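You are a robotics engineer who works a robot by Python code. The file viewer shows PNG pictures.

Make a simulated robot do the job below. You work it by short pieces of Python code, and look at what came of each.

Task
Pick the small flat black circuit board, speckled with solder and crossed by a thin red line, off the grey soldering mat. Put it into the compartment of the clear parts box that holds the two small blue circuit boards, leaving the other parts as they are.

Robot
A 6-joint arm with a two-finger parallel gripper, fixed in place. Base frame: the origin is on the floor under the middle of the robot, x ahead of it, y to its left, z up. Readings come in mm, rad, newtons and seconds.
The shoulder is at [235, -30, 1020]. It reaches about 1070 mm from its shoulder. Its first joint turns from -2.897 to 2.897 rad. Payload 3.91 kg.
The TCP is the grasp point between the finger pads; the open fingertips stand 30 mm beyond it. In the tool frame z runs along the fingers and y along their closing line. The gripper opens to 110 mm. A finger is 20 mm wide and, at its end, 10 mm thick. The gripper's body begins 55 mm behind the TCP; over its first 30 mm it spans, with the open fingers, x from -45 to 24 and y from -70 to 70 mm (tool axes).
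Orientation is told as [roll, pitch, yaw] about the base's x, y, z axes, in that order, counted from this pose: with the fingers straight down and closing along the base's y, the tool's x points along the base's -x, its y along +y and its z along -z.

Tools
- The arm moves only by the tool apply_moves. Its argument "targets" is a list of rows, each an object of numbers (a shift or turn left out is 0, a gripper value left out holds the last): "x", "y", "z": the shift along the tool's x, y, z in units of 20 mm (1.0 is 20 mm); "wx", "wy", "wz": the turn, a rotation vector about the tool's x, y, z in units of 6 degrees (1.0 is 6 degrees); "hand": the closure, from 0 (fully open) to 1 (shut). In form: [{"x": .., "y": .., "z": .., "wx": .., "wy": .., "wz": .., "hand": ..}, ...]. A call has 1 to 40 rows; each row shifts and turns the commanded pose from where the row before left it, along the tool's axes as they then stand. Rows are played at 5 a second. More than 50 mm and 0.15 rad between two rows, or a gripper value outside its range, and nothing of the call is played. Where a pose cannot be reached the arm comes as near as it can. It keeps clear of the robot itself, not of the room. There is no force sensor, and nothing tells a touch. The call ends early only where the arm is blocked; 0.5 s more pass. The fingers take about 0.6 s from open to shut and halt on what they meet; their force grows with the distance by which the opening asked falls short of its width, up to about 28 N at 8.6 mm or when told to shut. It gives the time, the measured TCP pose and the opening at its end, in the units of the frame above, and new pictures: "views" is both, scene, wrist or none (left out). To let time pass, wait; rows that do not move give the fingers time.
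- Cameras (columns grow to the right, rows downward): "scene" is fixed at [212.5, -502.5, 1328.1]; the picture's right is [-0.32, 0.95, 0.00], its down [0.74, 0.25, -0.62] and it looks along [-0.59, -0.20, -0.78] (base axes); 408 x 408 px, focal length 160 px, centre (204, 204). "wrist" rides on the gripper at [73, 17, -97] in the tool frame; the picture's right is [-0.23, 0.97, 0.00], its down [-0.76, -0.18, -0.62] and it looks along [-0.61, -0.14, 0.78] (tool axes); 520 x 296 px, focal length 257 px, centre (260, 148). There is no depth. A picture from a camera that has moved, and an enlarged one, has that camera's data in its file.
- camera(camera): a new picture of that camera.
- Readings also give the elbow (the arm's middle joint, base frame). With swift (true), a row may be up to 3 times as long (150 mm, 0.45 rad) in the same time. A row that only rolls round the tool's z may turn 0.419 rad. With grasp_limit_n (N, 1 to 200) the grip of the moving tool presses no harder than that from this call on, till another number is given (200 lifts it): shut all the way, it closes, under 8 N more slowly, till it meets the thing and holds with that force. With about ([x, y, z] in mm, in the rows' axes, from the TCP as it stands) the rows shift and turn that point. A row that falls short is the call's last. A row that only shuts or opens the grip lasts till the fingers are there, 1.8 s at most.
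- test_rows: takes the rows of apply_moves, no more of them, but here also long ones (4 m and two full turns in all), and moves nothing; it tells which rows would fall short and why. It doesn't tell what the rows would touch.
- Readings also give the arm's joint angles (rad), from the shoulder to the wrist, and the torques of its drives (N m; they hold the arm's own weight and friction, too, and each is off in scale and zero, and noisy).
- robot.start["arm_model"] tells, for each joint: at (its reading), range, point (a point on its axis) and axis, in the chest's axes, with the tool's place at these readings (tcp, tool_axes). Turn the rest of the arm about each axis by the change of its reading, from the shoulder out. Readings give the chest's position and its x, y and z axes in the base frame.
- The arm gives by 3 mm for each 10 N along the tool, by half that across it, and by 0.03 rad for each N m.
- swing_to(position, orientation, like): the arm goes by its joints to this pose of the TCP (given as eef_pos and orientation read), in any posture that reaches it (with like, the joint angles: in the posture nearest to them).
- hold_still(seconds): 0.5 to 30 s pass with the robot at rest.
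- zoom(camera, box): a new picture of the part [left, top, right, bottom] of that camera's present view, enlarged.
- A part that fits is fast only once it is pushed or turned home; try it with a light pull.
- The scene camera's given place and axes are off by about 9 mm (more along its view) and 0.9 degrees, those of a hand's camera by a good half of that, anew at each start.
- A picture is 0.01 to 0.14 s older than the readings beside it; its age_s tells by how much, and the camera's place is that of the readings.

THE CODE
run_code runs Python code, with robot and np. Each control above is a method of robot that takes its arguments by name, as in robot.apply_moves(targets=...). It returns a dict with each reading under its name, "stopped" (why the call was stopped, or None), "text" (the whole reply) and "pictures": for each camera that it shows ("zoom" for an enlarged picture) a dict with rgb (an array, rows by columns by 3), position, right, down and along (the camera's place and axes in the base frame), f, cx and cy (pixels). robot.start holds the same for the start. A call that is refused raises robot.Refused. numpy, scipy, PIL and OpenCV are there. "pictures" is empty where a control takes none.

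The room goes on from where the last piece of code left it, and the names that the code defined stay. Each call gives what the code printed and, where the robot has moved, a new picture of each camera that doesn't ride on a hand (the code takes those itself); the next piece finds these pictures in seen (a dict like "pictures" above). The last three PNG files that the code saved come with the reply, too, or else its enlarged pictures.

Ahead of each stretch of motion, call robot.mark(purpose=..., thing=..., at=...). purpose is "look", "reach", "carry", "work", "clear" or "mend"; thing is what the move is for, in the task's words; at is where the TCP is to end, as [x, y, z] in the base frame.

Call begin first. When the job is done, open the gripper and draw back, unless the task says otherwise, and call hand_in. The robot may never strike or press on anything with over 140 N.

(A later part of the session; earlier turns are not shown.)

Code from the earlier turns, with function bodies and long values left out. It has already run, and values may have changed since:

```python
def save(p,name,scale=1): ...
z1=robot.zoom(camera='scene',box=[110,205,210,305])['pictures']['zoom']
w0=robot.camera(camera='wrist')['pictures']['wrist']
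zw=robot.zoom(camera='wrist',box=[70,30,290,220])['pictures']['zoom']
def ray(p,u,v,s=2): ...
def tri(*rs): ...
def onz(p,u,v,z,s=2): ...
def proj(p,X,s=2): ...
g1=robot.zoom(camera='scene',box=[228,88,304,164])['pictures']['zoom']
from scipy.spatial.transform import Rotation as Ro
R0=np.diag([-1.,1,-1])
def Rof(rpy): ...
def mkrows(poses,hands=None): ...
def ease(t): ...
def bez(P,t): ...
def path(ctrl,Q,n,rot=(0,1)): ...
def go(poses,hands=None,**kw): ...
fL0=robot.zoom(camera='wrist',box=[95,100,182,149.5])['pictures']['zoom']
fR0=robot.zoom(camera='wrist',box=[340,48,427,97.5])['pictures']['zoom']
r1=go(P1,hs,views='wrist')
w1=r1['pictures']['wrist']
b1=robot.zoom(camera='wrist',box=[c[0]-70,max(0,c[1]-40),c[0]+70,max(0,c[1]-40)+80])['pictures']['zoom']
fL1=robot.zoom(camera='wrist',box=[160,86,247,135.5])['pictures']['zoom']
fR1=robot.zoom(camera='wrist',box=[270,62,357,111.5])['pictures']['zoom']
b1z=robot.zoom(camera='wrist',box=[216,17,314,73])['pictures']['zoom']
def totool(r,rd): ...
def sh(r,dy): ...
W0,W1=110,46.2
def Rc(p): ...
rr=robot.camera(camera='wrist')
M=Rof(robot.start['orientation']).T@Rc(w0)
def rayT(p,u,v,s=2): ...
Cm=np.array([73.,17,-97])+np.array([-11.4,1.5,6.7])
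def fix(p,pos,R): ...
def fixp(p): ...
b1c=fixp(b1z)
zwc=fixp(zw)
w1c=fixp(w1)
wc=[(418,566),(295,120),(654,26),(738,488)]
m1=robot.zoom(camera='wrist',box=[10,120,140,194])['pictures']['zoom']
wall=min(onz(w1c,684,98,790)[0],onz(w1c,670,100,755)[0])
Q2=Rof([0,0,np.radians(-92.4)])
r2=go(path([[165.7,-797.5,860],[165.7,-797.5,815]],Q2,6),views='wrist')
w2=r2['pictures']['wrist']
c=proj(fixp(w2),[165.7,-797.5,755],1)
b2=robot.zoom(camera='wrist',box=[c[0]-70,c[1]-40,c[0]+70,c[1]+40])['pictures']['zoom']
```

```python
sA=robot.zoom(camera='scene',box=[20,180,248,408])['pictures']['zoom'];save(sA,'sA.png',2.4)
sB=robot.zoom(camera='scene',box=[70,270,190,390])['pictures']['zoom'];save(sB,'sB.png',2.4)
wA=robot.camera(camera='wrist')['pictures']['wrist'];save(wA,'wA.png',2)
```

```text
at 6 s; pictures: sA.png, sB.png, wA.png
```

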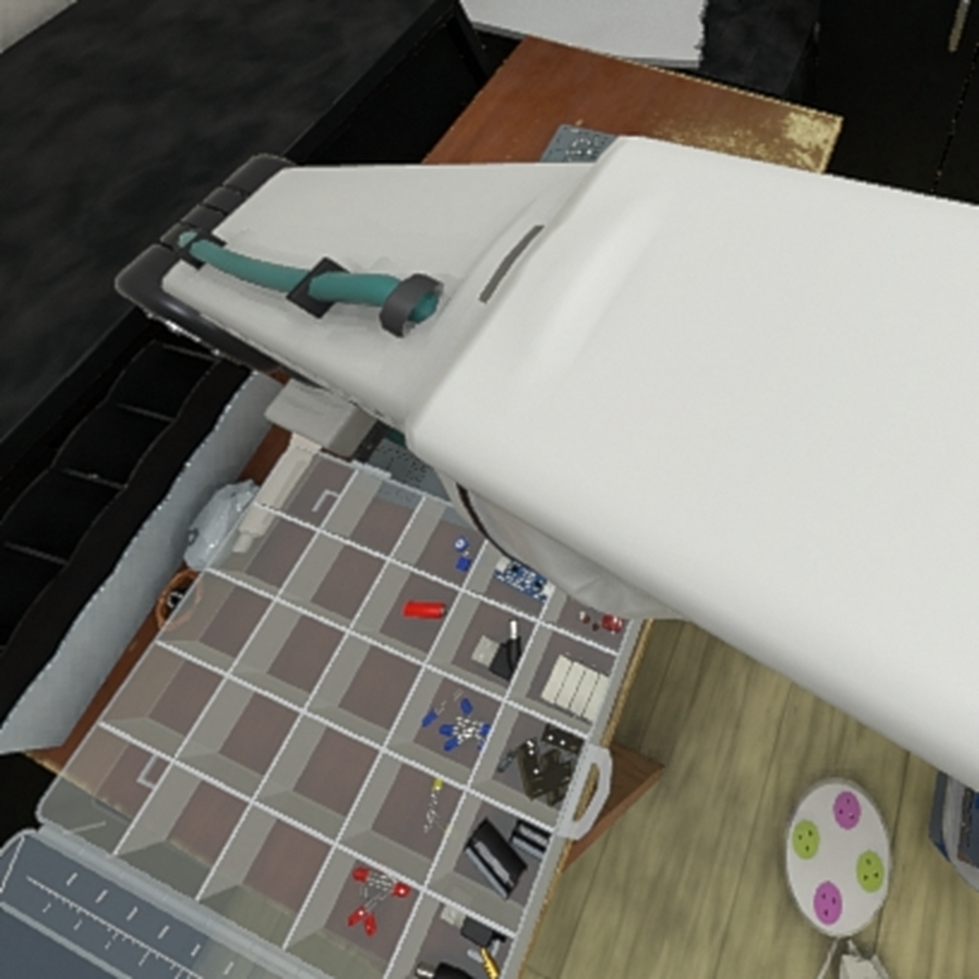

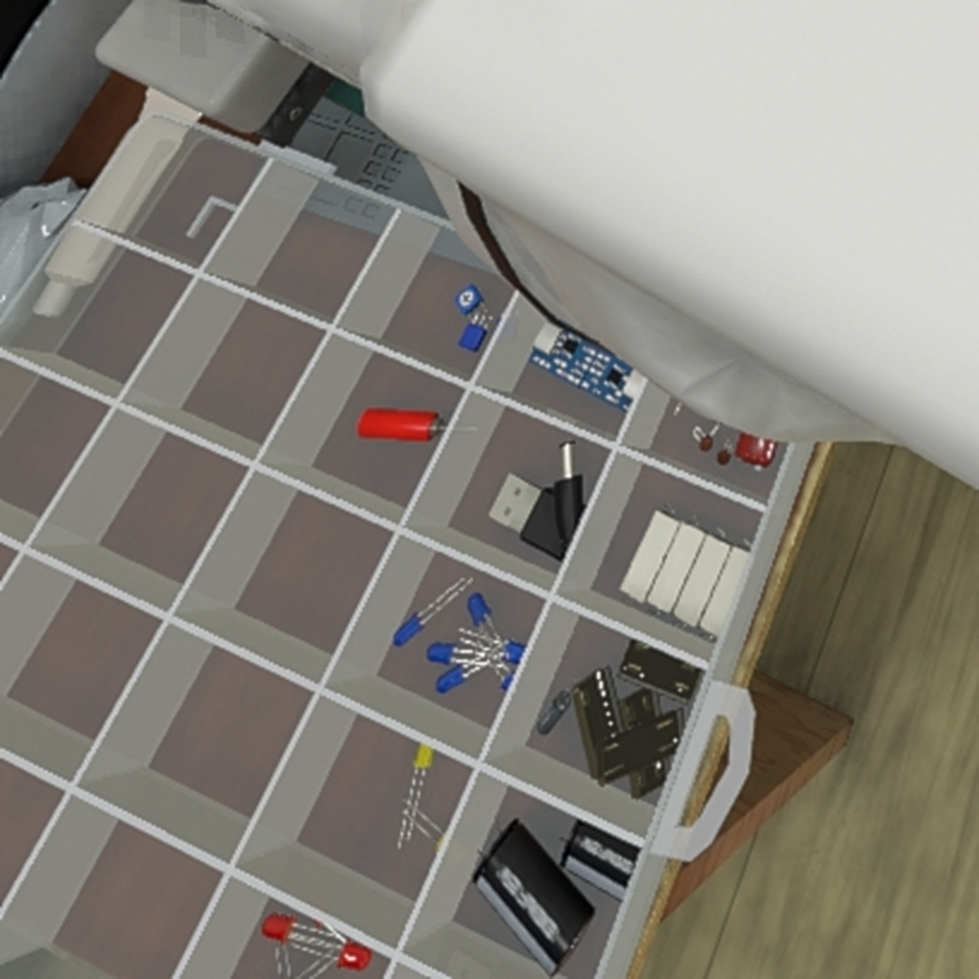

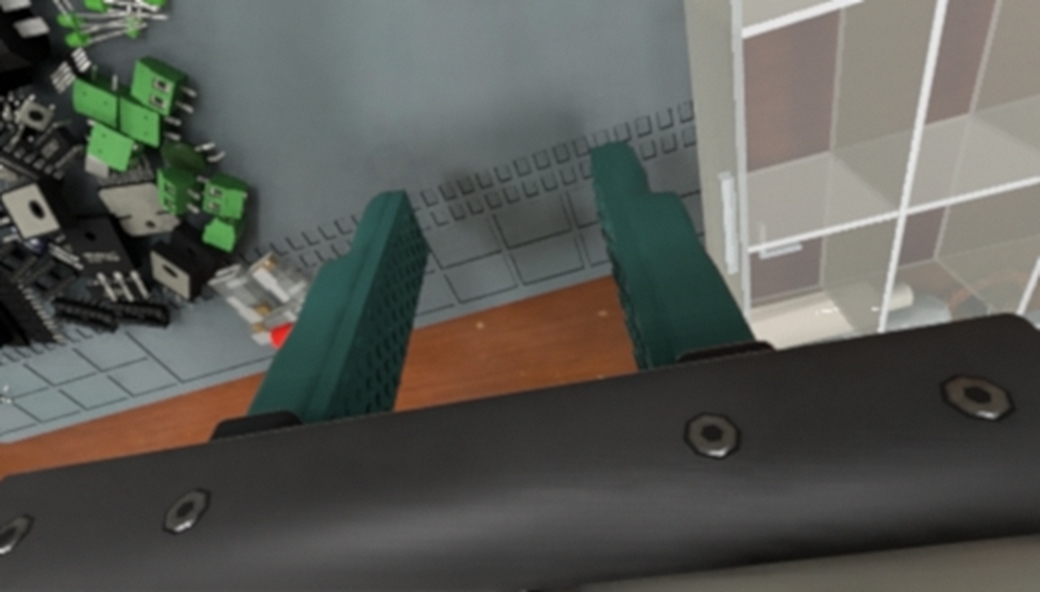

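```python
e1=robot.zoom(camera='wrist',box=[0,0,260,148])['pictures']['zoom'];save(e1,'e1.png',2)
e2=robot.zoom(camera='wrist',box=[200,0,460,148])['pictures']['zoom'];save(e2,'e2.png',2)
e3=robot.zoom(camera='wrist',box=[0,110,330,296])['pictures']['zoom'];save(e3,'e3.png',2)
w2c=fixp(w2)
for uv in [(0,0),(260,0),(520,0),(690,0),(0,470),(520,385)]: print(uv,onz(w2c,*uv,755))
print('mat corners',[onz(z1,*uv,752) for uv in [(789,134),(333,33),(590,815),(0,610)]])
```

```text
(0, 0) [  53.67 -725.71  755.  ]
(260, 0) [ 117.9  -743.44  755.  ]
(520, 0) [ 182.2  -761.18  755.  ]
(690, 0) [ 224.28 -772.8   755.  ]
(0, 470) [-132.54 -894.56  755.  ]
(520, 385) [ 143.05 -903.2   755.  ]
mat corners [array([-135.54, -607.16,  752.  ]), array([-117.93, -865.06,  752.  ]), array([ 174.26, -585.44,  752.  ]), array([ 185.27, -843.03,  752.  ])]
at 6 s; pictures: e1.png, e2.png, e3.png
```

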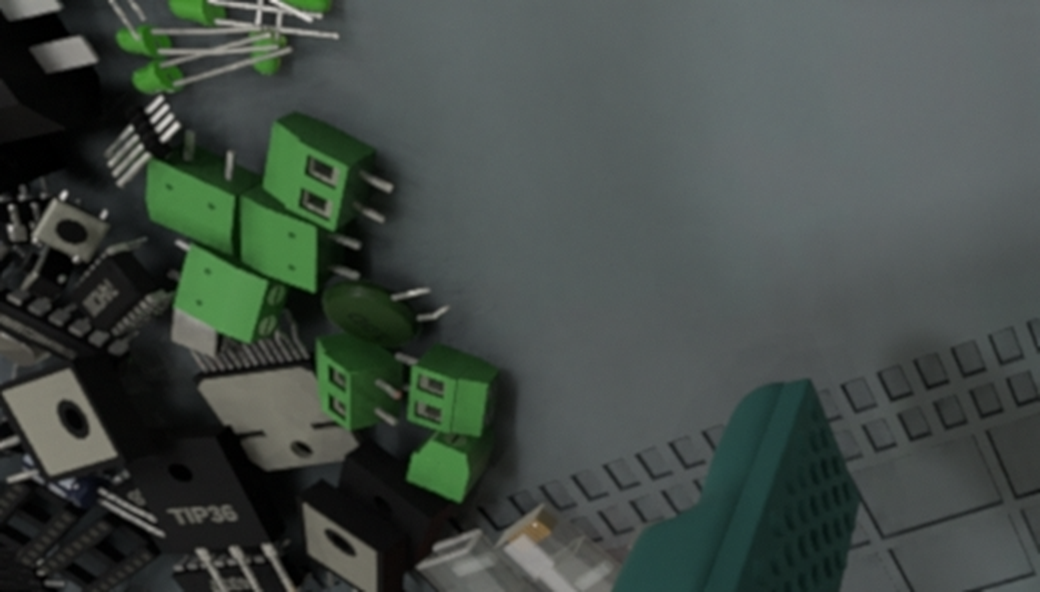

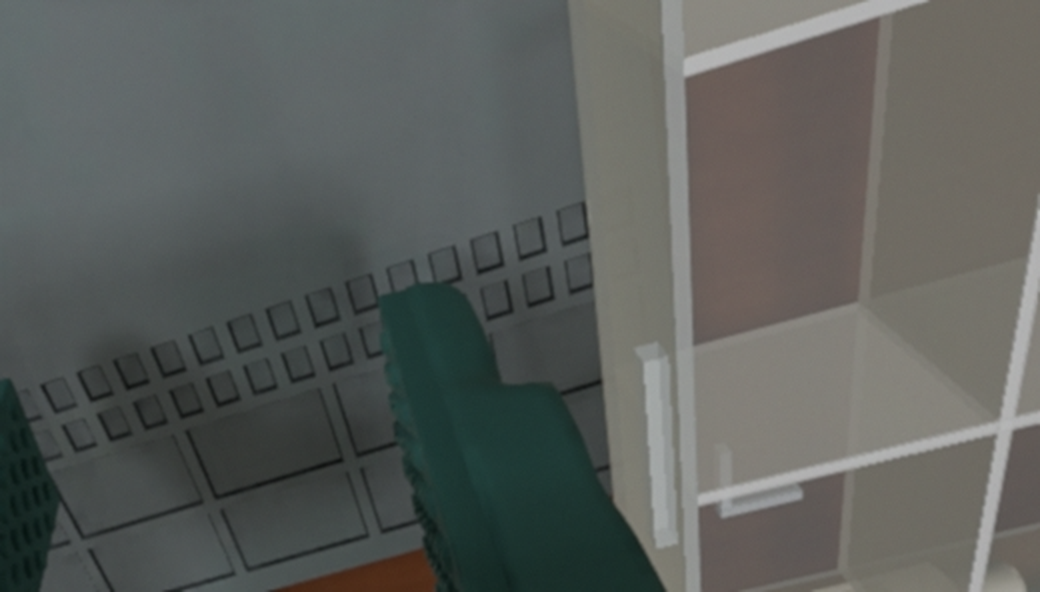

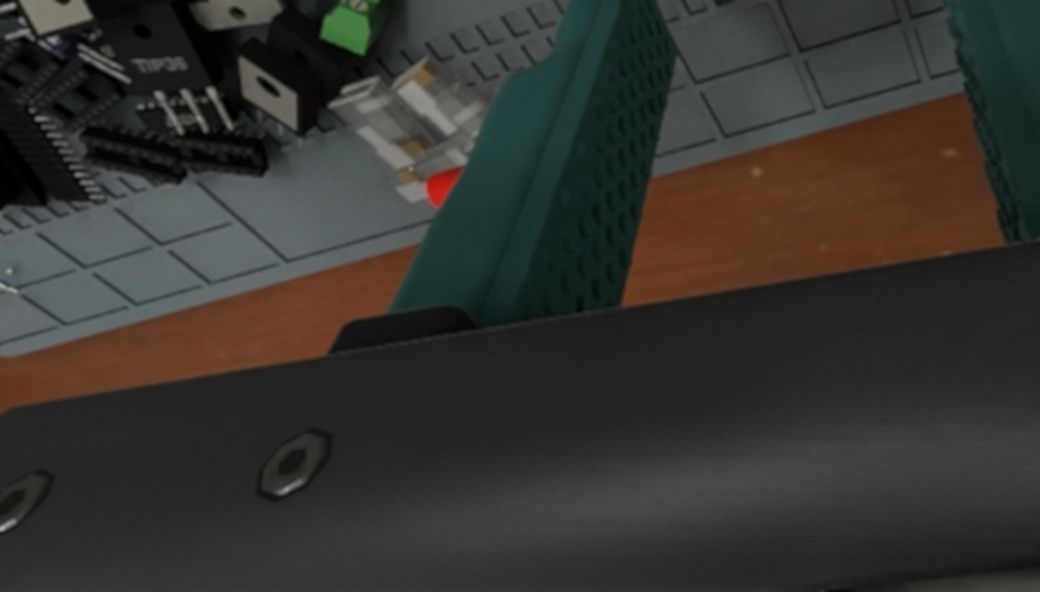

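```python
robot.mark(purpose='look',thing='small flat black circuit board',at=[165,-675,905])
r3=go(path([[165.7,-790,875],[165,-675,905]],Q2,9),views='wrist')
w3=r3['pictures']['wrist'];save(w3,'w3.png',2)
```

```text
clock: 8.6
eef_pos: [163.0, -677.0, 903.3]
orientation: [0.001, -0.005, -1.611]
gripper_width: 45.8
joint angles: [1.681, 0.627, 0.0, 1.614, 0.0, 0.895, -0.07]
joint torques: [1.33, -28.22, -0.45, -8.59, 0.03, -0.37, 0.12]
elbow: [204.5, -313.9, 1344.2]
joints allow a turn about the tool's z of: [2.967, -2.793]
chest position: [236.1, -0.2, 1020.9]
chest axes: [[1.0, 0.0, -0.0001], [0.0, 1.0, 0.0001], [0.0001, -0.0001, 1.0]]
cmd [ 165. -675.  905.] stopped None
at 9 s; pictures: scene, w3.png
```

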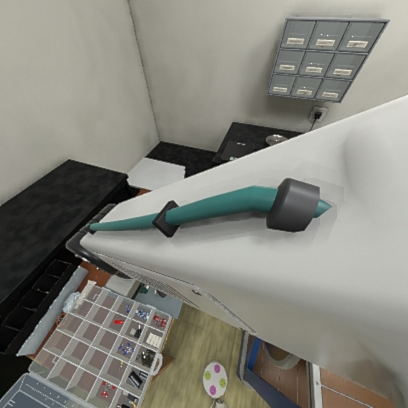

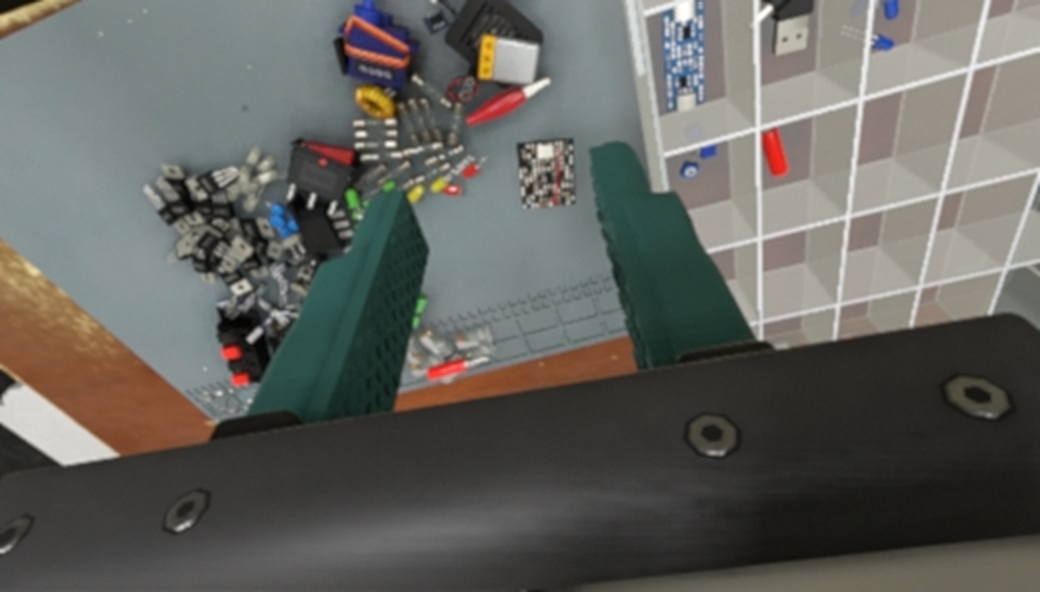

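```python
b3=robot.zoom(camera='wrist',box=[218,56,328,118.6])['pictures']['zoom'];save(b3,'b3.png',2)
m3=robot.zoom(camera='wrist',box=[205,126,325,194])['pictures']['zoom'];save(m3,'m3.png',2)
c3=robot.zoom(camera='wrist',box=[285,0,435,85.4])['pictures']['zoom'];save(c3,'c3.png',2)
b3c,m3c,c3c,w3c=fixp(b3),fixp(m3),fixp(c3),fixp(w3)
print(onz(w3c,547,173,755))
```

```text
[ 170.46 -728.45  755.  ]
at 9 s; pictures: b3.png, m3.png, c3.png
```

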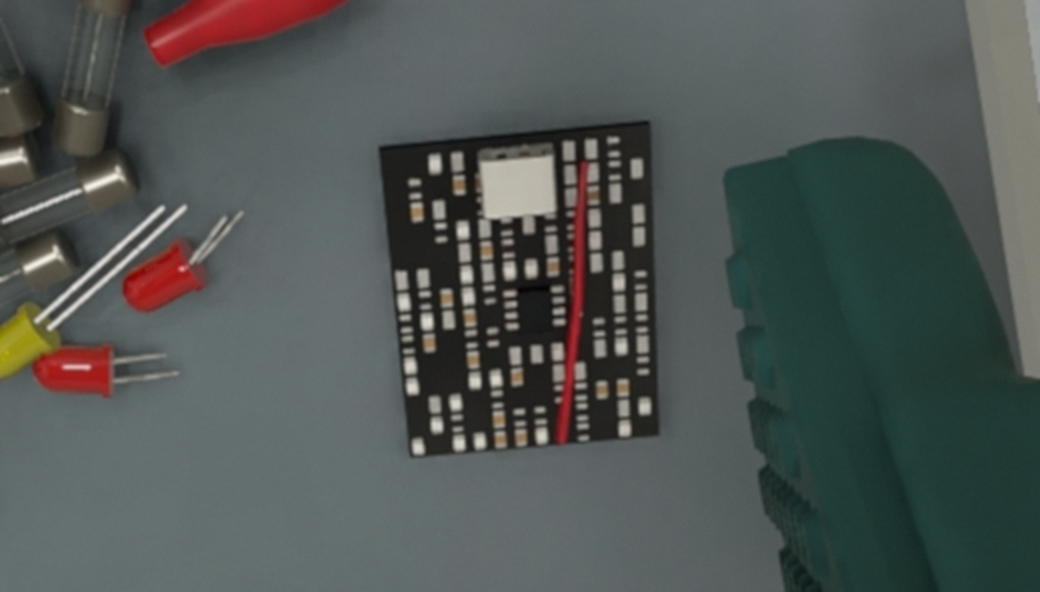

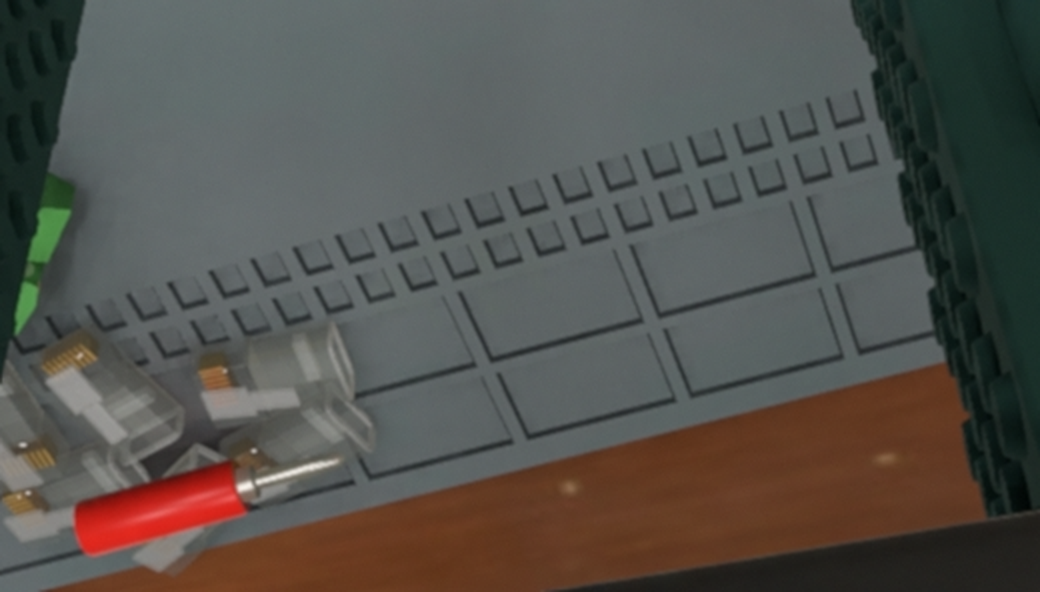

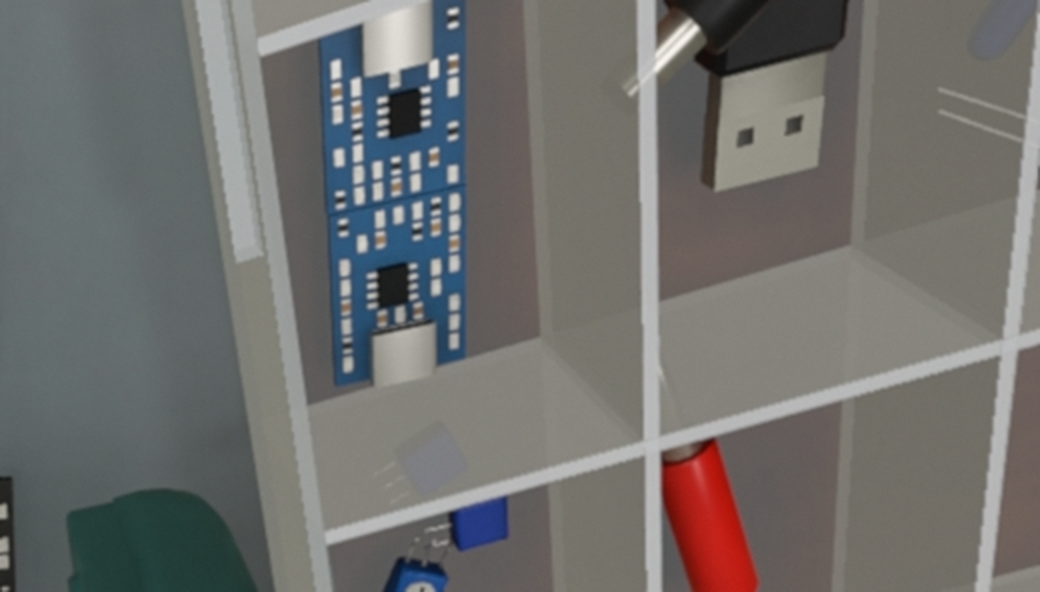

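```python
b1cc,e2c,b2c=fixp(b1),fixp(e2),fixp(b2)
for a,b,c in [((505,436),(631,246),(187,432)),((544,543),(659,318),(218,498)),((724,481),(816,276),(343,460)),((710,362),(808,197),(335,385)),((309,508),(458,293),None),((526,548),(642,322),(202,503))]:
    rs=[ray(b1cc,*a),ray(m3c,*b)]
    print(tri(*rs), (tri(ray(b1cc,*a),ray(e2c,*c)),tri(ray(m3c,*b),ray(e2c,*c))) if c else '')
wc3=[(410,458),(379,147),(650,122),(659,435)]
for z in (750,755,760):
    B=np.array([onz(b3c,*a,z) for a in wc3]);E=np.roll(B,-1,0)-B
    print(z,B.mean(0),np.linalg.norm(E,axis=1),np.degrees(np.arctan2(E[:,1],E[:,0])))
print('leds',[onz(b3c,*a,756) for a in [(243,212),(180,373),(186,206)]],'clip',onz(w3c,549,81,757),onz(w3c,520,100,757))
print('wall foot',onz(c3c,185,0,755),onz(c3c,275,590,755))
for zt in (785,790,795):
    print(zt,[onz(c3c,*a,zt) for a in [(325,539),(653,447),(258,48),(647,10)]])
print('floor',onz(c3c,541,338,755),tri(ray(c3c,653,447),(onz(c3c,546,343,754),np.array([0,0,1.]))))
```

```text
(array([ 154.45, -817.85,  753.18]), [0.1, 0.1]) ((array([ 156.59, -816.01,  760.24]), [1.6, 1.6]), (array([ 153.56, -827.1 ,  741.82]), [0.6, 0.6]))
(array([ 155.22, -832.64,  752.84]), [0.1, 0.1]) ((array([ 157.18, -831.3 ,  757.61]), [1.7, 1.7]), (array([ 154.5 , -843.35,  740.45]), [0.8, 0.8]))
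(array([ 178.64, -831.33,  752.14]), [0.2, 0.2]) ((array([ 179.88, -827.27,  762.05]), [1.4, 1.4]), (array([ 179.36, -840.04,  742.27]), [0.9, 0.9]))
(array([ 180.16, -816.3 ,  752.46]), [0.1, 0.1]) ((array([ 181.51, -811.39,  766.48]), [1.5, 1.5]), (array([ 181.02, -824.53,  742.47]), [1.0, 1.0]))
(array([ 128.5 , -819.85,  753.18]), [0.0, 0.0]) 
(array([ 152.79, -832.57,  753.04]), [0.0, 0.0]) ((array([ 154.88, -830.4 ,  759.51]), [1.5, 1.5]), (array([ 151.55, -843.38,  740.68]), [0.5, 0.5]))
750 [ 169.85 -731.82  750.  ] [36.73 28.18 36.49 28.25] [  79.85   -9.98 -100.05  170.51]
755 [ 170.21 -729.44  755.  ] [35.98 27.61 35.74 27.67] [  79.85   -9.98 -100.05  170.51]
760 [ 170.56 -727.06  760.  ] [35.23 27.03 34.99 27.09] [  79.85   -9.98 -100.05  170.51]
leds [array([ 144.44, -711.96,  756.  ]), array([ 132.31, -727.63,  756.  ]), array([ 138.97, -709.77,  756.  ])] clip [ 181.7  -685.04  757.  ] [ 167.11 -689.59  757.  ]
wall foot [ 218.28 -662.77  755.  ] [ 220.09 -740.6   755.  ]
785 [array([ 222.68, -719.76,  785.  ]), array([ 261.64, -718.51,  785.  ]), array([ 221.1 , -663.28,  785.  ]), array([ 260.32, -670.46,  785.  ])]
790 [array([ 221.82, -717.27,  790.  ]), array([ 259.85, -716.05,  790.  ]), array([ 220.29, -662.14,  790.  ]), array([ 258.57, -669.15,  790.  ])]
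795 [array([ 220.97, -714.78,  795.  ]), array([ 258.07, -713.59,  795.  ]), array([ 219.47, -661.  ,  795.  ]), array([ 256.82, -667.84,  795.  ])]
floor [ 257.88 -714.14  755.  ] (array([ 258.99, -715.26,  791.88]), [0.2, 0.2])
at 9 s; pictures: none, as the robot has not moved
```

```python
Q4=Rof([0,0,np.radians(-100.0)])
robot.mark(purpose='reach',thing='small flat black circuit board',at=[170,-731,783])
P=path([[170,-731,870],[170,-731,808]],Q4,9,rot=(0,0.8))
hs=[0.58+(0.636-0.58)*min(1,(i+1)/4) for i in range(len(P))]
r4=go(P,hs,views='wrist')
w4=r4['pictures']['wrist'];save(w4,'w4.png',2)
c=proj(fixp(w4),[170,-730,754],1);print(c)
b4=robot.zoom(camera='wrist',box=[c[0]-80,c[1]-48,c[0]+80,c[1]+43])['pictures']['zoom'];save(b4,'b4.png',2)
```

```text
clock: 10.9
eef_pos: [169.8, -731.1, 807.8]
orientation: [-0.002, 0.003, -1.742]
gripper_width: 40.3
joint angles: [1.663, 0.869, 0.0, 1.422, -0.002, 0.853, 0.079]
joint torques: [0.29, -31.49, -0.5, -8.25, 0.15, -0.62, 0.14]
elbow: [202.4, -384.2, 1265.3]
joints allow a turn about the tool's z of: [2.793, -2.967]
chest position: [236.1, -0.3, 1020.9]
chest axes: [[1.0, 0.0, -0.0001], [0.0, 1.0, 0.0002], [0.0001, -0.0002, 1.0]]
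cmd [ 170. -731.  808.] stopped None
[249.95  79.57]
at 11 s; pictures: scene, w4.png, b4.png
```

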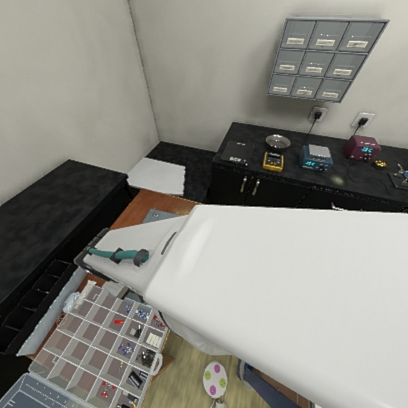

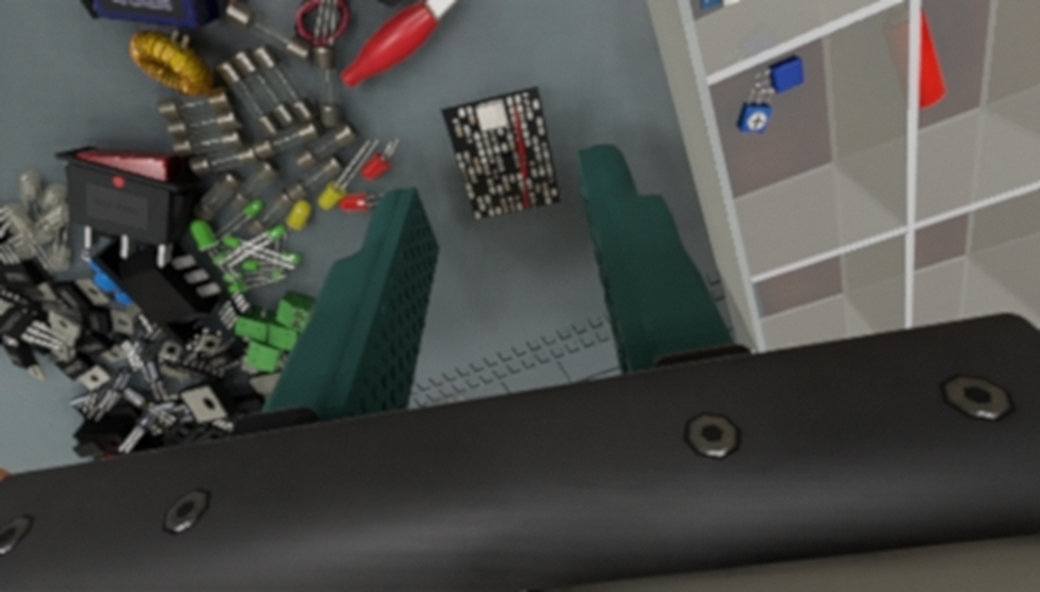

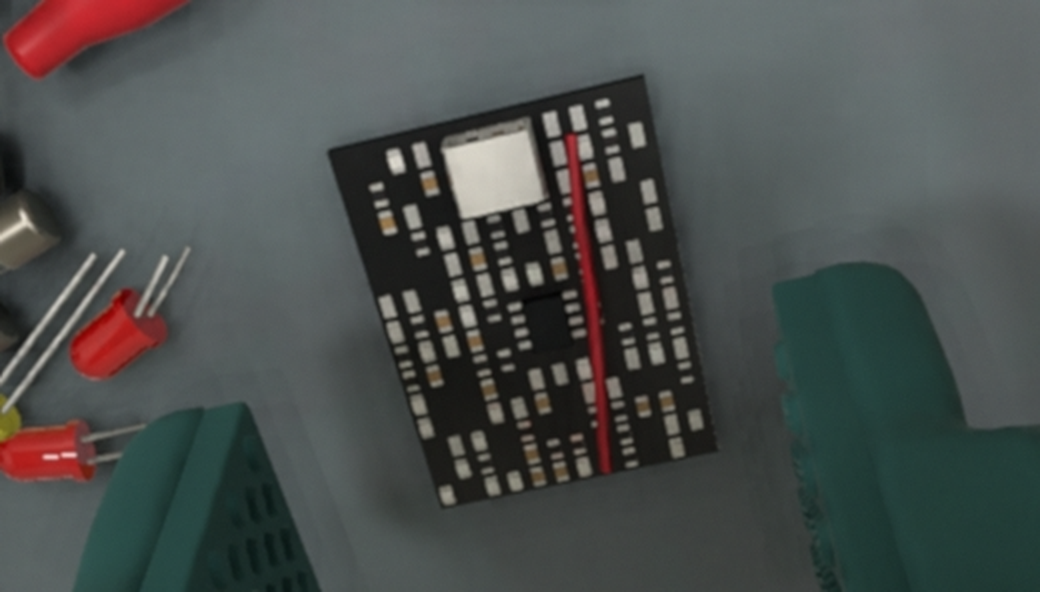

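```python
import cv2
b4c=fixp(b4)
f3=[(418,447),(435,163),(613,140),(624,429),(417,212),(637,168),(644,407),(404,301)]
f4=[(447,495),(395,161),(602,103),(677,447),(387,222),(637,135),(696,420),(395,332)]
f1=[(419,548),(373,131),(607,59),(689,484),(361,205),(645,96),(711,448),(364,341)]
def size(p,f,z):
    X=np.array([onz(p,*a,z) for a in f]);return np.sqrt(((X-X.mean(0))**2).sum(1).mean()),X.mean(0)
for z in (748,751,754,757,760):
    print(z,[ (round(size(p,f,z)[0],3),size(p,f,z)[1][:2]) for p,f in ((b1c,f1),(b3c,f3),(b4c,f4))])
print([tri(ray(b3c,*a),ray(b4c,*b))[0] for a,b in zip(f3,f4)])
wc4=[(441,509),(328,151),(644,75),(718,452)]
for z in (752,754,756):
    B=np.array([onz(b4c,*a,z) for a in wc4]);E=np.roll(B,-1,0)-B
    print(z,B.mean(0),np.linalg.norm(E,axis=1),np.degrees(np.arctan2(E[:,1],E[:,0])))
print(onz(b4c,189,248,755))
for p,rd in ((w1,r1),(w2,r2),(w3,r3),(w4,r4)):
    R=Rc(p)@M.T; print(p['position']-R@np.array([73.7,15.55,-96.]), rd['eef_pos'], np.round(Ro.from_matrix(R@R0.T).as_euler('xyz')*1000,1), rd['orientation'])
```

```text
748 [(np.float64(18.384), array([ 165.2 , -798.26])), (np.float64(18.429), array([ 169.94, -731.63])), (np.float64(18.669), array([ 170.25, -731.38]))]
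751 [(np.float64(18.141), array([ 165.4 , -797.39])), (np.float64(18.204), array([ 170.15, -730.22])), (np.float64(18.296), array([ 170.85, -730.25]))]
754 [(np.float64(17.897), array([ 165.61, -796.52])), (np.float64(17.979), array([ 170.36, -728.8 ])), (np.float64(17.923), array([ 171.44, -729.13]))]
757 [(np.float64(17.654), array([ 165.81, -795.65])), (np.float64(17.755), array([ 170.57, -727.39])), (np.float64(17.55), array([ 172.03, -728.  ]))]
760 [(np.float64(17.41), array([ 166.01, -794.77])), (np.float64(17.53), array([ 170.78, -725.98])), (np.float64(17.177), array([ 172.63, -726.87]))]
[array([ 153.66, -747.57,  747.67]), array([ 164.38, -714.88,  748.92]), array([ 183.06, -717.7 ,  748.08]), array([ 176.72, -753.57,  743.96]), array([ 161.16, -719.6 ,  748.84]), array([ 184.83, -721.61,  747.54]), array([ 179.5 , -751.76,  743.34]), array([ 156.97, -729.45,  748.34])]
752 [ 170.85 -731.14  752.  ] [36.31 28.03 36.32 28.11] [  79.69   -9.77 -100.18  170.19]
754 [ 171.25 -730.37  754.  ] [35.81 27.64 35.83 27.72] [  79.69   -9.77 -100.18  170.19]
756 [ 171.65 -729.61  756.  ] [35.31 27.26 35.33 27.34] [  79.69   -9.77 -100.18  170.19]
[ 145.74 -712.88  755.  ]
[ 158.21 -792.77  884.18] [158.2, -792.2, 884.2] [   -3.      0.9 -1628.8] [-0.005, 0.002, -1.628]
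[ 167.14 -799.96  815.33] [165.3, -798.1, 813.8] [   -1.1    -5.7 -1611.4] [0.001, -0.003, -1.611]
[ 166.03 -676.98  904.16] [163.0, -677.0, 903.3] [   -0.7    -5.9 -1610.9] [0.001, -0.005, -1.611]
[ 171.08 -732.23  807.7 ] [169.8, -731.1, 807.8] [   -2.      3.2 -1742. ] [-0.002, 0.003, -1.742]
at 11 s; pictures: none, as the robot has not moved
```

```python
robot.mark(purpose='reach',thing='small flat black circuit board',at=[170.2,-730.5,781])
r5=go(path([[170.2,-730.5,781]],Q4,6),views='wrist')
w5=r5['pictures']['wrist'];save(w5,'w5.png',2)
b5=robot.zoom(camera='wrist',box=[170,48,330,139])['pictures']['zoom'];save(b5,'b5.png',2)
```

```text
clock: 12.2
eef_pos: [170.1, -730.8, 784.0]
orientation: [-0.001, 0.003, -1.742]
gripper_width: 40.2
joint angles: [1.663, 0.906, 0.0, 1.421, 0.0, 0.819, 0.077]
joint torques: [0.32, -29.54, -0.39, -6.37, 0.1, -0.89, 0.11]
elbow: [201.4, -392.5, 1250.0]
joints allow a turn about the tool's z of: [2.793, -2.967]
chest position: [236.0, -0.0, 1020.9]
chest axes: [[1.0, 0.0, 0.0], [0.0, 1.0, -0.0001], [0.0, 0.0001, 1.0]]
cmd [ 170.2 -730.5  781. ] stopped None
at 13 s; pictures: scene, w5.png, b5.png
```

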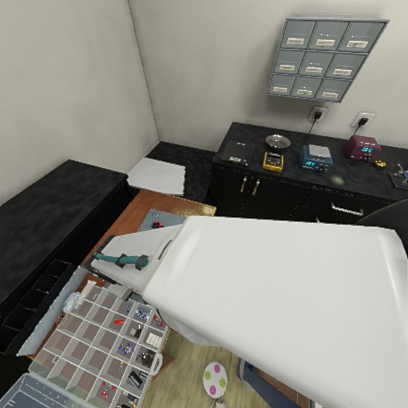

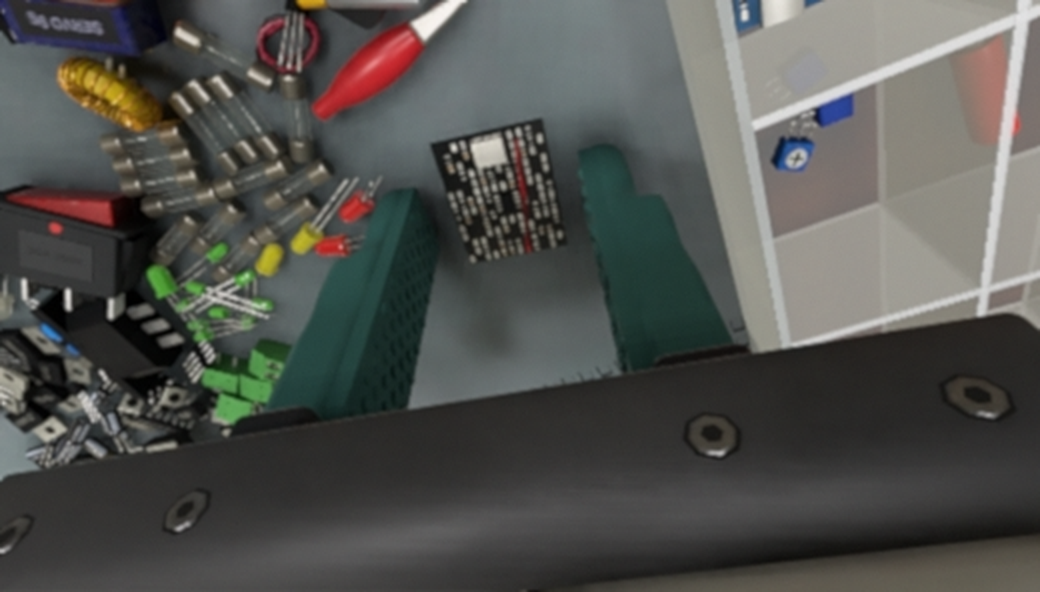

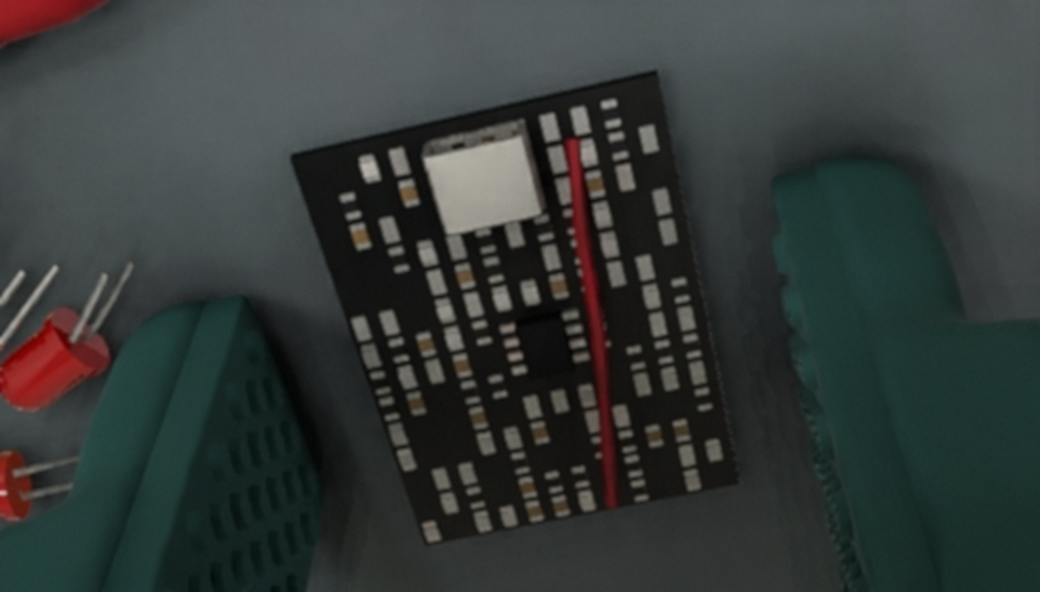

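```python
robot.mark(purpose='reach',thing='small flat black circuit board',at=[170.2,-730.5,783])
p=np.array([170.2,-730.5,782.6])
r6=go([(p,Q4),(p,Q4)],[0.70,1.0],grasp_limit_n=12,views='wrist')
w6=r6['pictures']['wrist'];save(w6,'w6.png',2)
b6=robot.zoom(camera='wrist',box=[170,48,330,139])['pictures']['zoom'];save(b6,'b6.png',2)
```

```text
clock: 14.0
eef_pos: [170.2, -731.1, 784.0]
orientation: [0.0, -0.001, -1.74]
gripper_width: 27.2
joint angles: [1.663, 0.906, 0.0, 1.422, 0.0, 0.815, 0.077]
joint torques: [-0.08, -31.12, -0.63, -6.78, 0.06, -0.52, 0.15]
elbow: [201.4, -392.5, 1250.0]
joints allow a turn about the tool's z of: [2.793, -2.967]
chest position: [236.0, -0.2, 1020.9]
chest axes: [[1.0, 0.0, 0.0], [0.0, 1.0, 0.0001], [0.0, -0.0001, 1.0]]
cmd [ 170.2 -730.5  782.6] stopped None
at 14 s; pictures: scene, w6.png, b6.png
```

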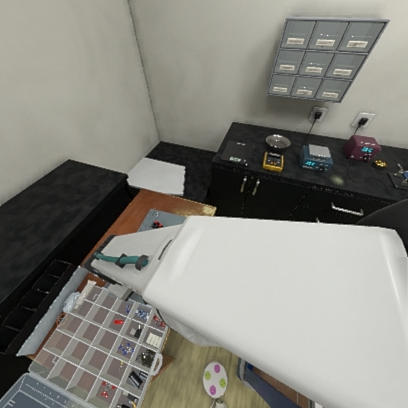

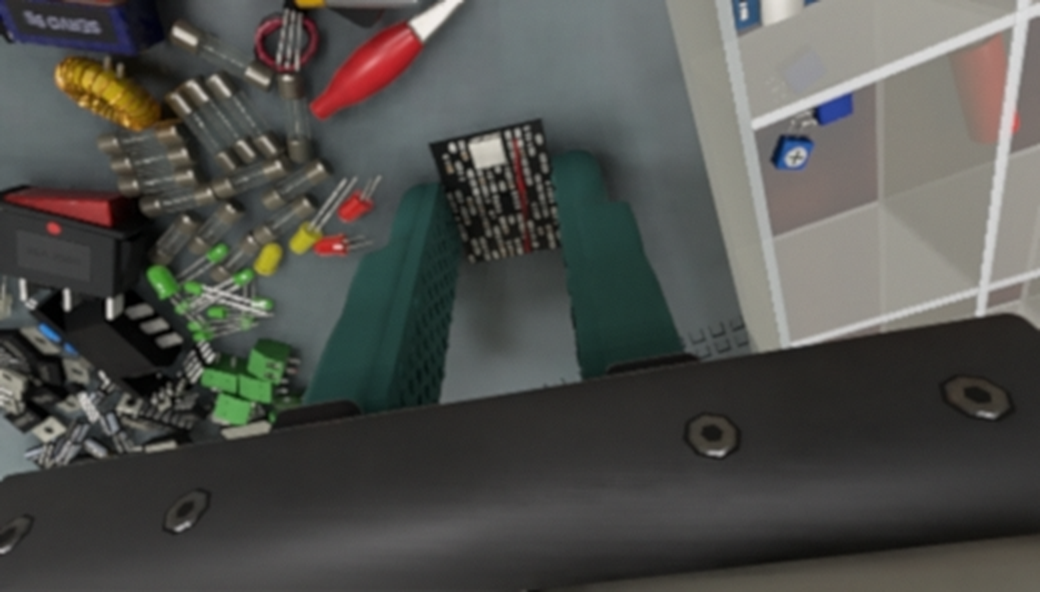

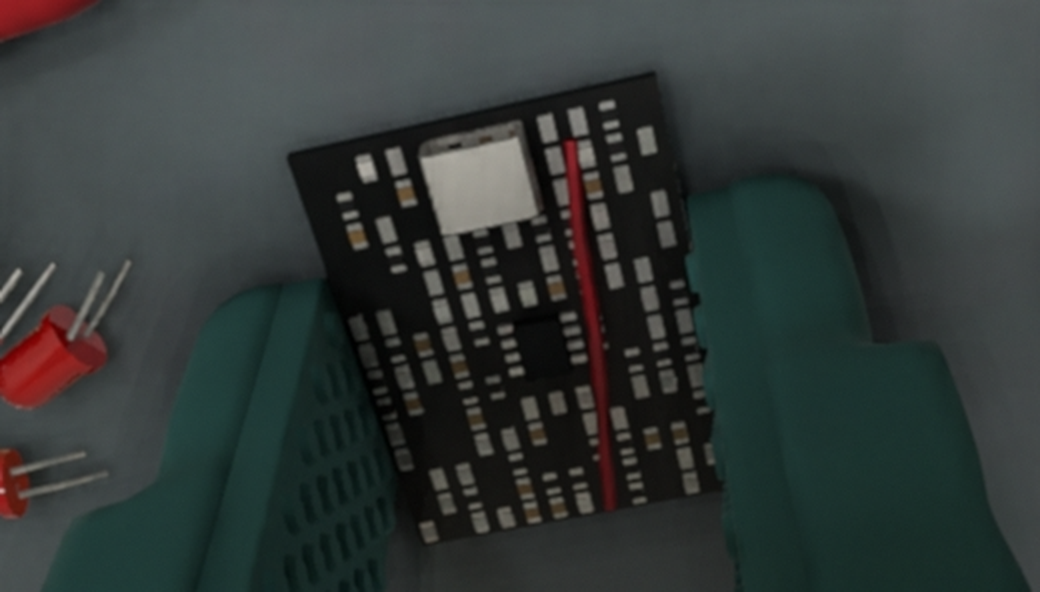

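```python
w4c,w5c,w6c=fixp(w4),fixp(w5),fixp(w6)
print(tri(ray(c3c,325,539),ray(w5c,754,127),ray(w4c,708,80)),tri(ray(c3c,653,447),ray(w5c,1022,15)))
def inTool(p,u,v,z):
    o,d=rayT(p,u,v);o=Cm;return o+d*(z-o[2])/d[2]
BT=np.array([inTool(b6,*a,29) for a in [(424,545),(288,155),(654,72),(736,487)]]);print(BT,BT.mean(0))
Q7=Rof([0,0,np.radians(-88.7)])
tgt=np.array([239.5,-691,846])
robot.mark(purpose='carry',thing='small flat black circuit board',at=[239.5,-691,824])
P=path([[170.2,-730.5,850],[185,-722,856],tgt],Q7,12,rot=(0.2,1))
print(np.array([q for q,_ in P]))
r7=go(P,views='wrist')
w7=r7['pictures']['wrist'];save(w7,'w7.png',2)
b7=robot.zoom(camera='wrist',box=[140,10,380,146.6])['pictures']['zoom'];save(b7,'b7.png',2)
```

```text
(array([ 220.51, -713.36,  799.59]), [0.8, 0.6, 0.4]) (array([ 258.81, -715.06,  793.13]), [0.5, 0.5])
[[-16.18 -13.85  29.  ]
 [ 19.77 -13.65  29.  ]
 [ 19.65  13.93  29.  ]
 [-16.44  13.61  29.  ]] [ 1.7   0.01 29.  ]
[[ 170.21 -730.5   784.81]
 [ 170.29 -730.45  791.3 ]
 [ 170.7  -730.21  801.61]
 [ 172.02 -729.46  814.98]
 [ 175.61 -727.4   830.05]
 [ 184.34 -722.42  843.26]
 [ 197.89 -714.69  849.09]
 [ 211.47 -706.95  849.71]
 [ 223.12 -700.32  848.63]
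 [ 232.02 -695.25  847.31]
 [ 237.6  -692.08  846.35]
 [ 239.5  -691.    846.  ]]
clock: 17.2
eef_pos: [237.6, -690.9, 843.7]
orientation: [0.002, 0.002, -1.548]
gripper_width: 27.1
joint angles: [1.567, 0.731, 0.0, 1.587, 0.002, 0.827, -0.021]
joint torques: [0.59, -30.09, -1.2, -7.35, 0.05, -0.26, 0.05]
elbow: [234.8, -345.1, 1309.9]
joints allow a turn about the tool's z of: [2.967, -2.967]
chest position: [236.1, -0.3, 1020.9]
chest axes: [[1.0, 0.0, -0.0001], [0.0, 1.0, 0.0002], [0.0001, -0.0002, 1.0]]
cmd [ 239.5 -691.   846. ] stopped None
at 17 s; pictures: scene, w7.png, b7.png
```

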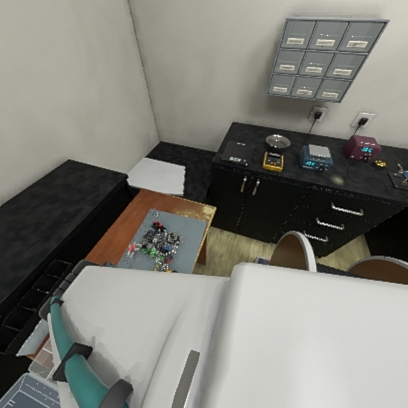

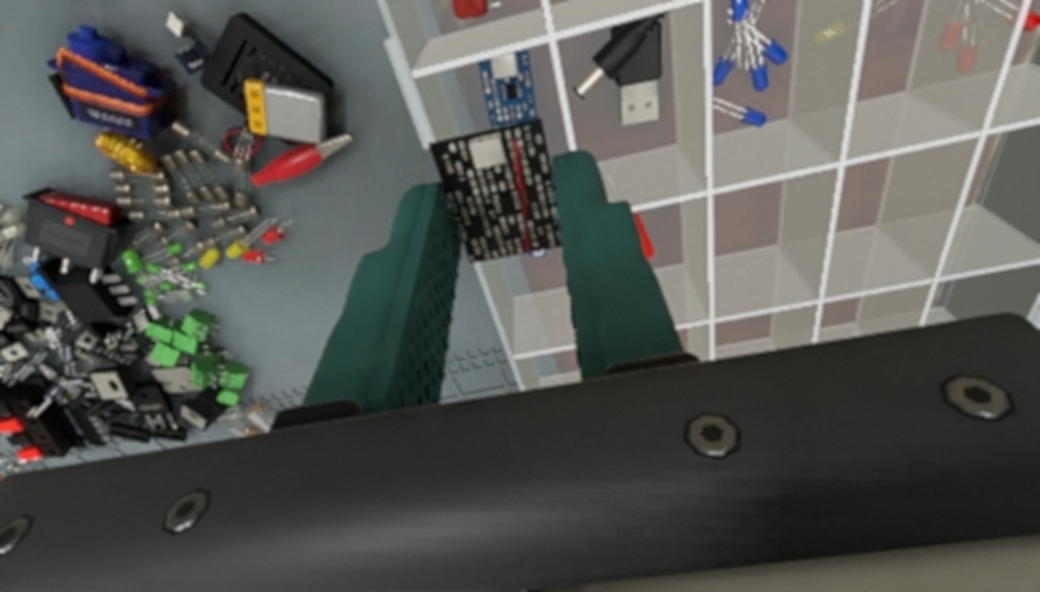

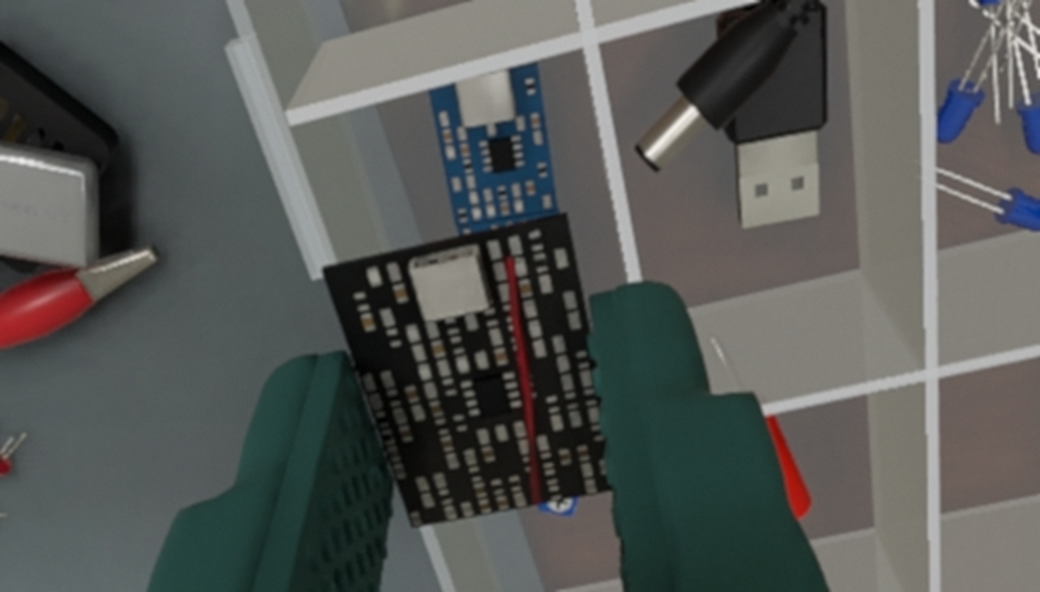

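```python
b7c=fixp(b7);w7c=fixp(w7)
R=Rc(b7)@M.T; p7=b7['position']-R@np.array([73.7,15.55,-96.]);print('pose by camera',p7,Ro.from_matrix(R@R0.T).as_euler('xyz')*1000)
print(tri(ray(c3c,258,48),ray(b7c,288,118)))
print(tri(ray(c3c,1008,347),ray(b7c,931,376)))
print(tri(ray(w3c,862,97),ray(w7c,710,184)),tri(ray(w3c,973,68),ray(w7c,842,157)))
print('cross wide',tri(ray(w1c,810,121),ray(w3c,761,322)))
for zt in (789,792,795):
    pts=[onz(b7c,*a,zt) for a in [(288,118),(588,39),(634,280),(931,376),(770,408),(434,527),(452,588),(419,527)]]
    print(zt,np.array(pts)[:,:2].round(1).tolist())
    print('  c3',np.array([onz(c3c,*a,zt) for a in [(258,48),(325,539),(653,447),(1008,347)]])[:,:2].round(1).tolist())
    print('  w5',np.array([onz(w5c,*a,zt) for a in [(754,127),(1022,15)]])[:,:2].round(1).tolist())
BT=np.array([inTool(b7,*a,29) for a in [(411,527),(323,268),(567,212),(620,488)]]);print(BT.mean(0))
k7=robot.zoom(camera='wrist',box=[190,14,300,76.6])['pictures']['zoom'];save(k7,'k7.png',2)
```

```text
pose by camera [ 238.41 -692.13  845.25] [    1.53     3.03 -1548.79]
(array([ 219.95, -661.88,  792.1 ]), [0.2, 0.2])
(array([ 298.31, -714.91,  790.27]), [0.3, 0.3])
(array([ 299.48, -714.03,  787.73]), [0.6, 0.6]) (array([ 339.69, -714.26,  786.09]), [0.8, 0.8])
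cross wide (array([ 262.37, -825.08,  790.01]), [0.4, 0.4])
789 [[219.2, -662.8], [257.5, -661.6], [258.6, -692.7], [298.8, -715.9], [275.5, -716.4], [221.4, -726.8], [221.2, -739.4], [219.1, -726.3]]
  c3 [[220.4, -662.4], [222.0, -717.8], [260.2, -716.5], [298.8, -715.3]]
  w5 [[223.4, -719.5], [262.0, -717.7]]
792 [[219.9, -662.1], [257.5, -661.0], [258.6, -691.4], [297.9, -714.2], [275.1, -714.6], [222.1, -724.9], [221.9, -737.2], [219.8, -724.4]]
  c3 [[220.0, -661.7], [221.5, -716.3], [259.1, -715.1], [297.2, -713.8]]
  w5 [[222.6, -718.0], [259.8, -716.2]]
795 [[220.6, -661.5], [257.4, -660.3], [258.5, -690.1], [297.0, -712.4], [274.7, -712.9], [222.8, -722.9], [222.6, -735.0], [220.6, -722.4]]
  c3 [[219.5, -661.0], [221.0, -714.8], [258.1, -713.6], [295.6, -712.3]]
  w5 [[221.7, -716.4], [257.6, -714.7]]
[ 1.79  0.01 29.  ]
at 17 s; pictures: k7.png
```

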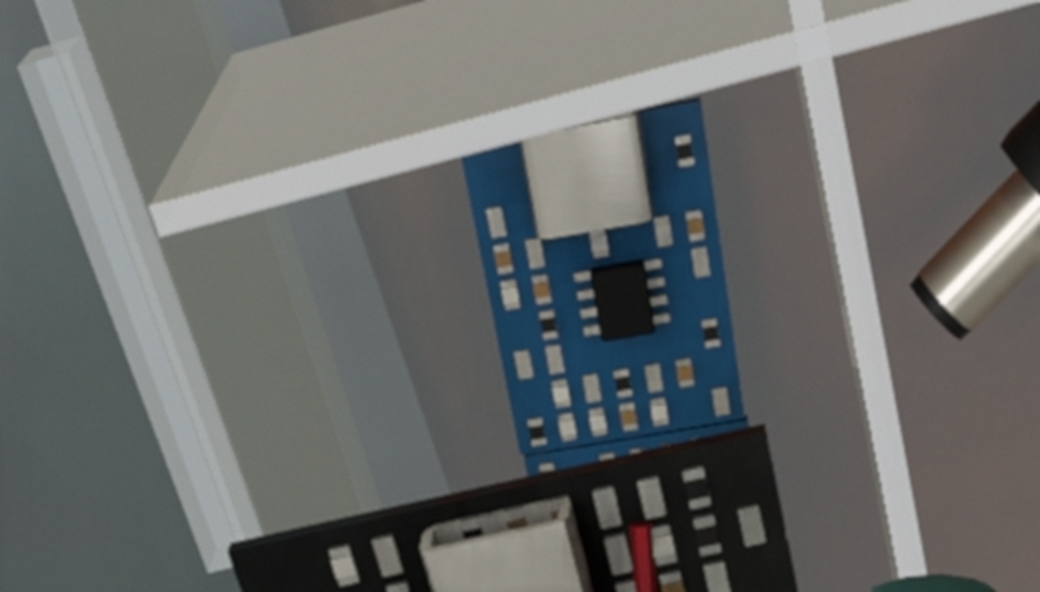

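```python
robot.mark(purpose='carry',thing='small flat black circuit board',at=[239.8,-690,825])
r8=go(path([[239.8,-690,825]],Q7,5),views='wrist')
w8=r8['pictures']['wrist'];save(w8,'w8.png',2)
b8=robot.zoom(camera='wrist',box=[140,20,380,156.6])['pictures']['zoom'];save(b8,'b8.png',2)
```

```text
clock: 18.5
eef_pos: [237.6, -691.6, 823.4]
orientation: [0.002, 0.002, -1.548]
gripper_width: 27.1
joint angles: [1.567, 0.763, 0.0, 1.59, 0.002, 0.794, -0.021]
joint torques: [-0.22, -29.59, -1.26, -7.63, 0.12, -0.4, 0.06]
elbow: [235.3, -354.7, 1300.0]
joints allow a turn about the tool's z of: [2.967, -2.967]
chest position: [236.1, -0.3, 1020.9]
chest axes: [[1.0, 0.0, -0.0001], [0.0, 1.0, 0.0002], [0.0001, -0.0002, 1.0]]
cmd [ 239.8 -690.   825. ] stopped None
at 19 s; pictures: scene, w8.png, b8.png
```

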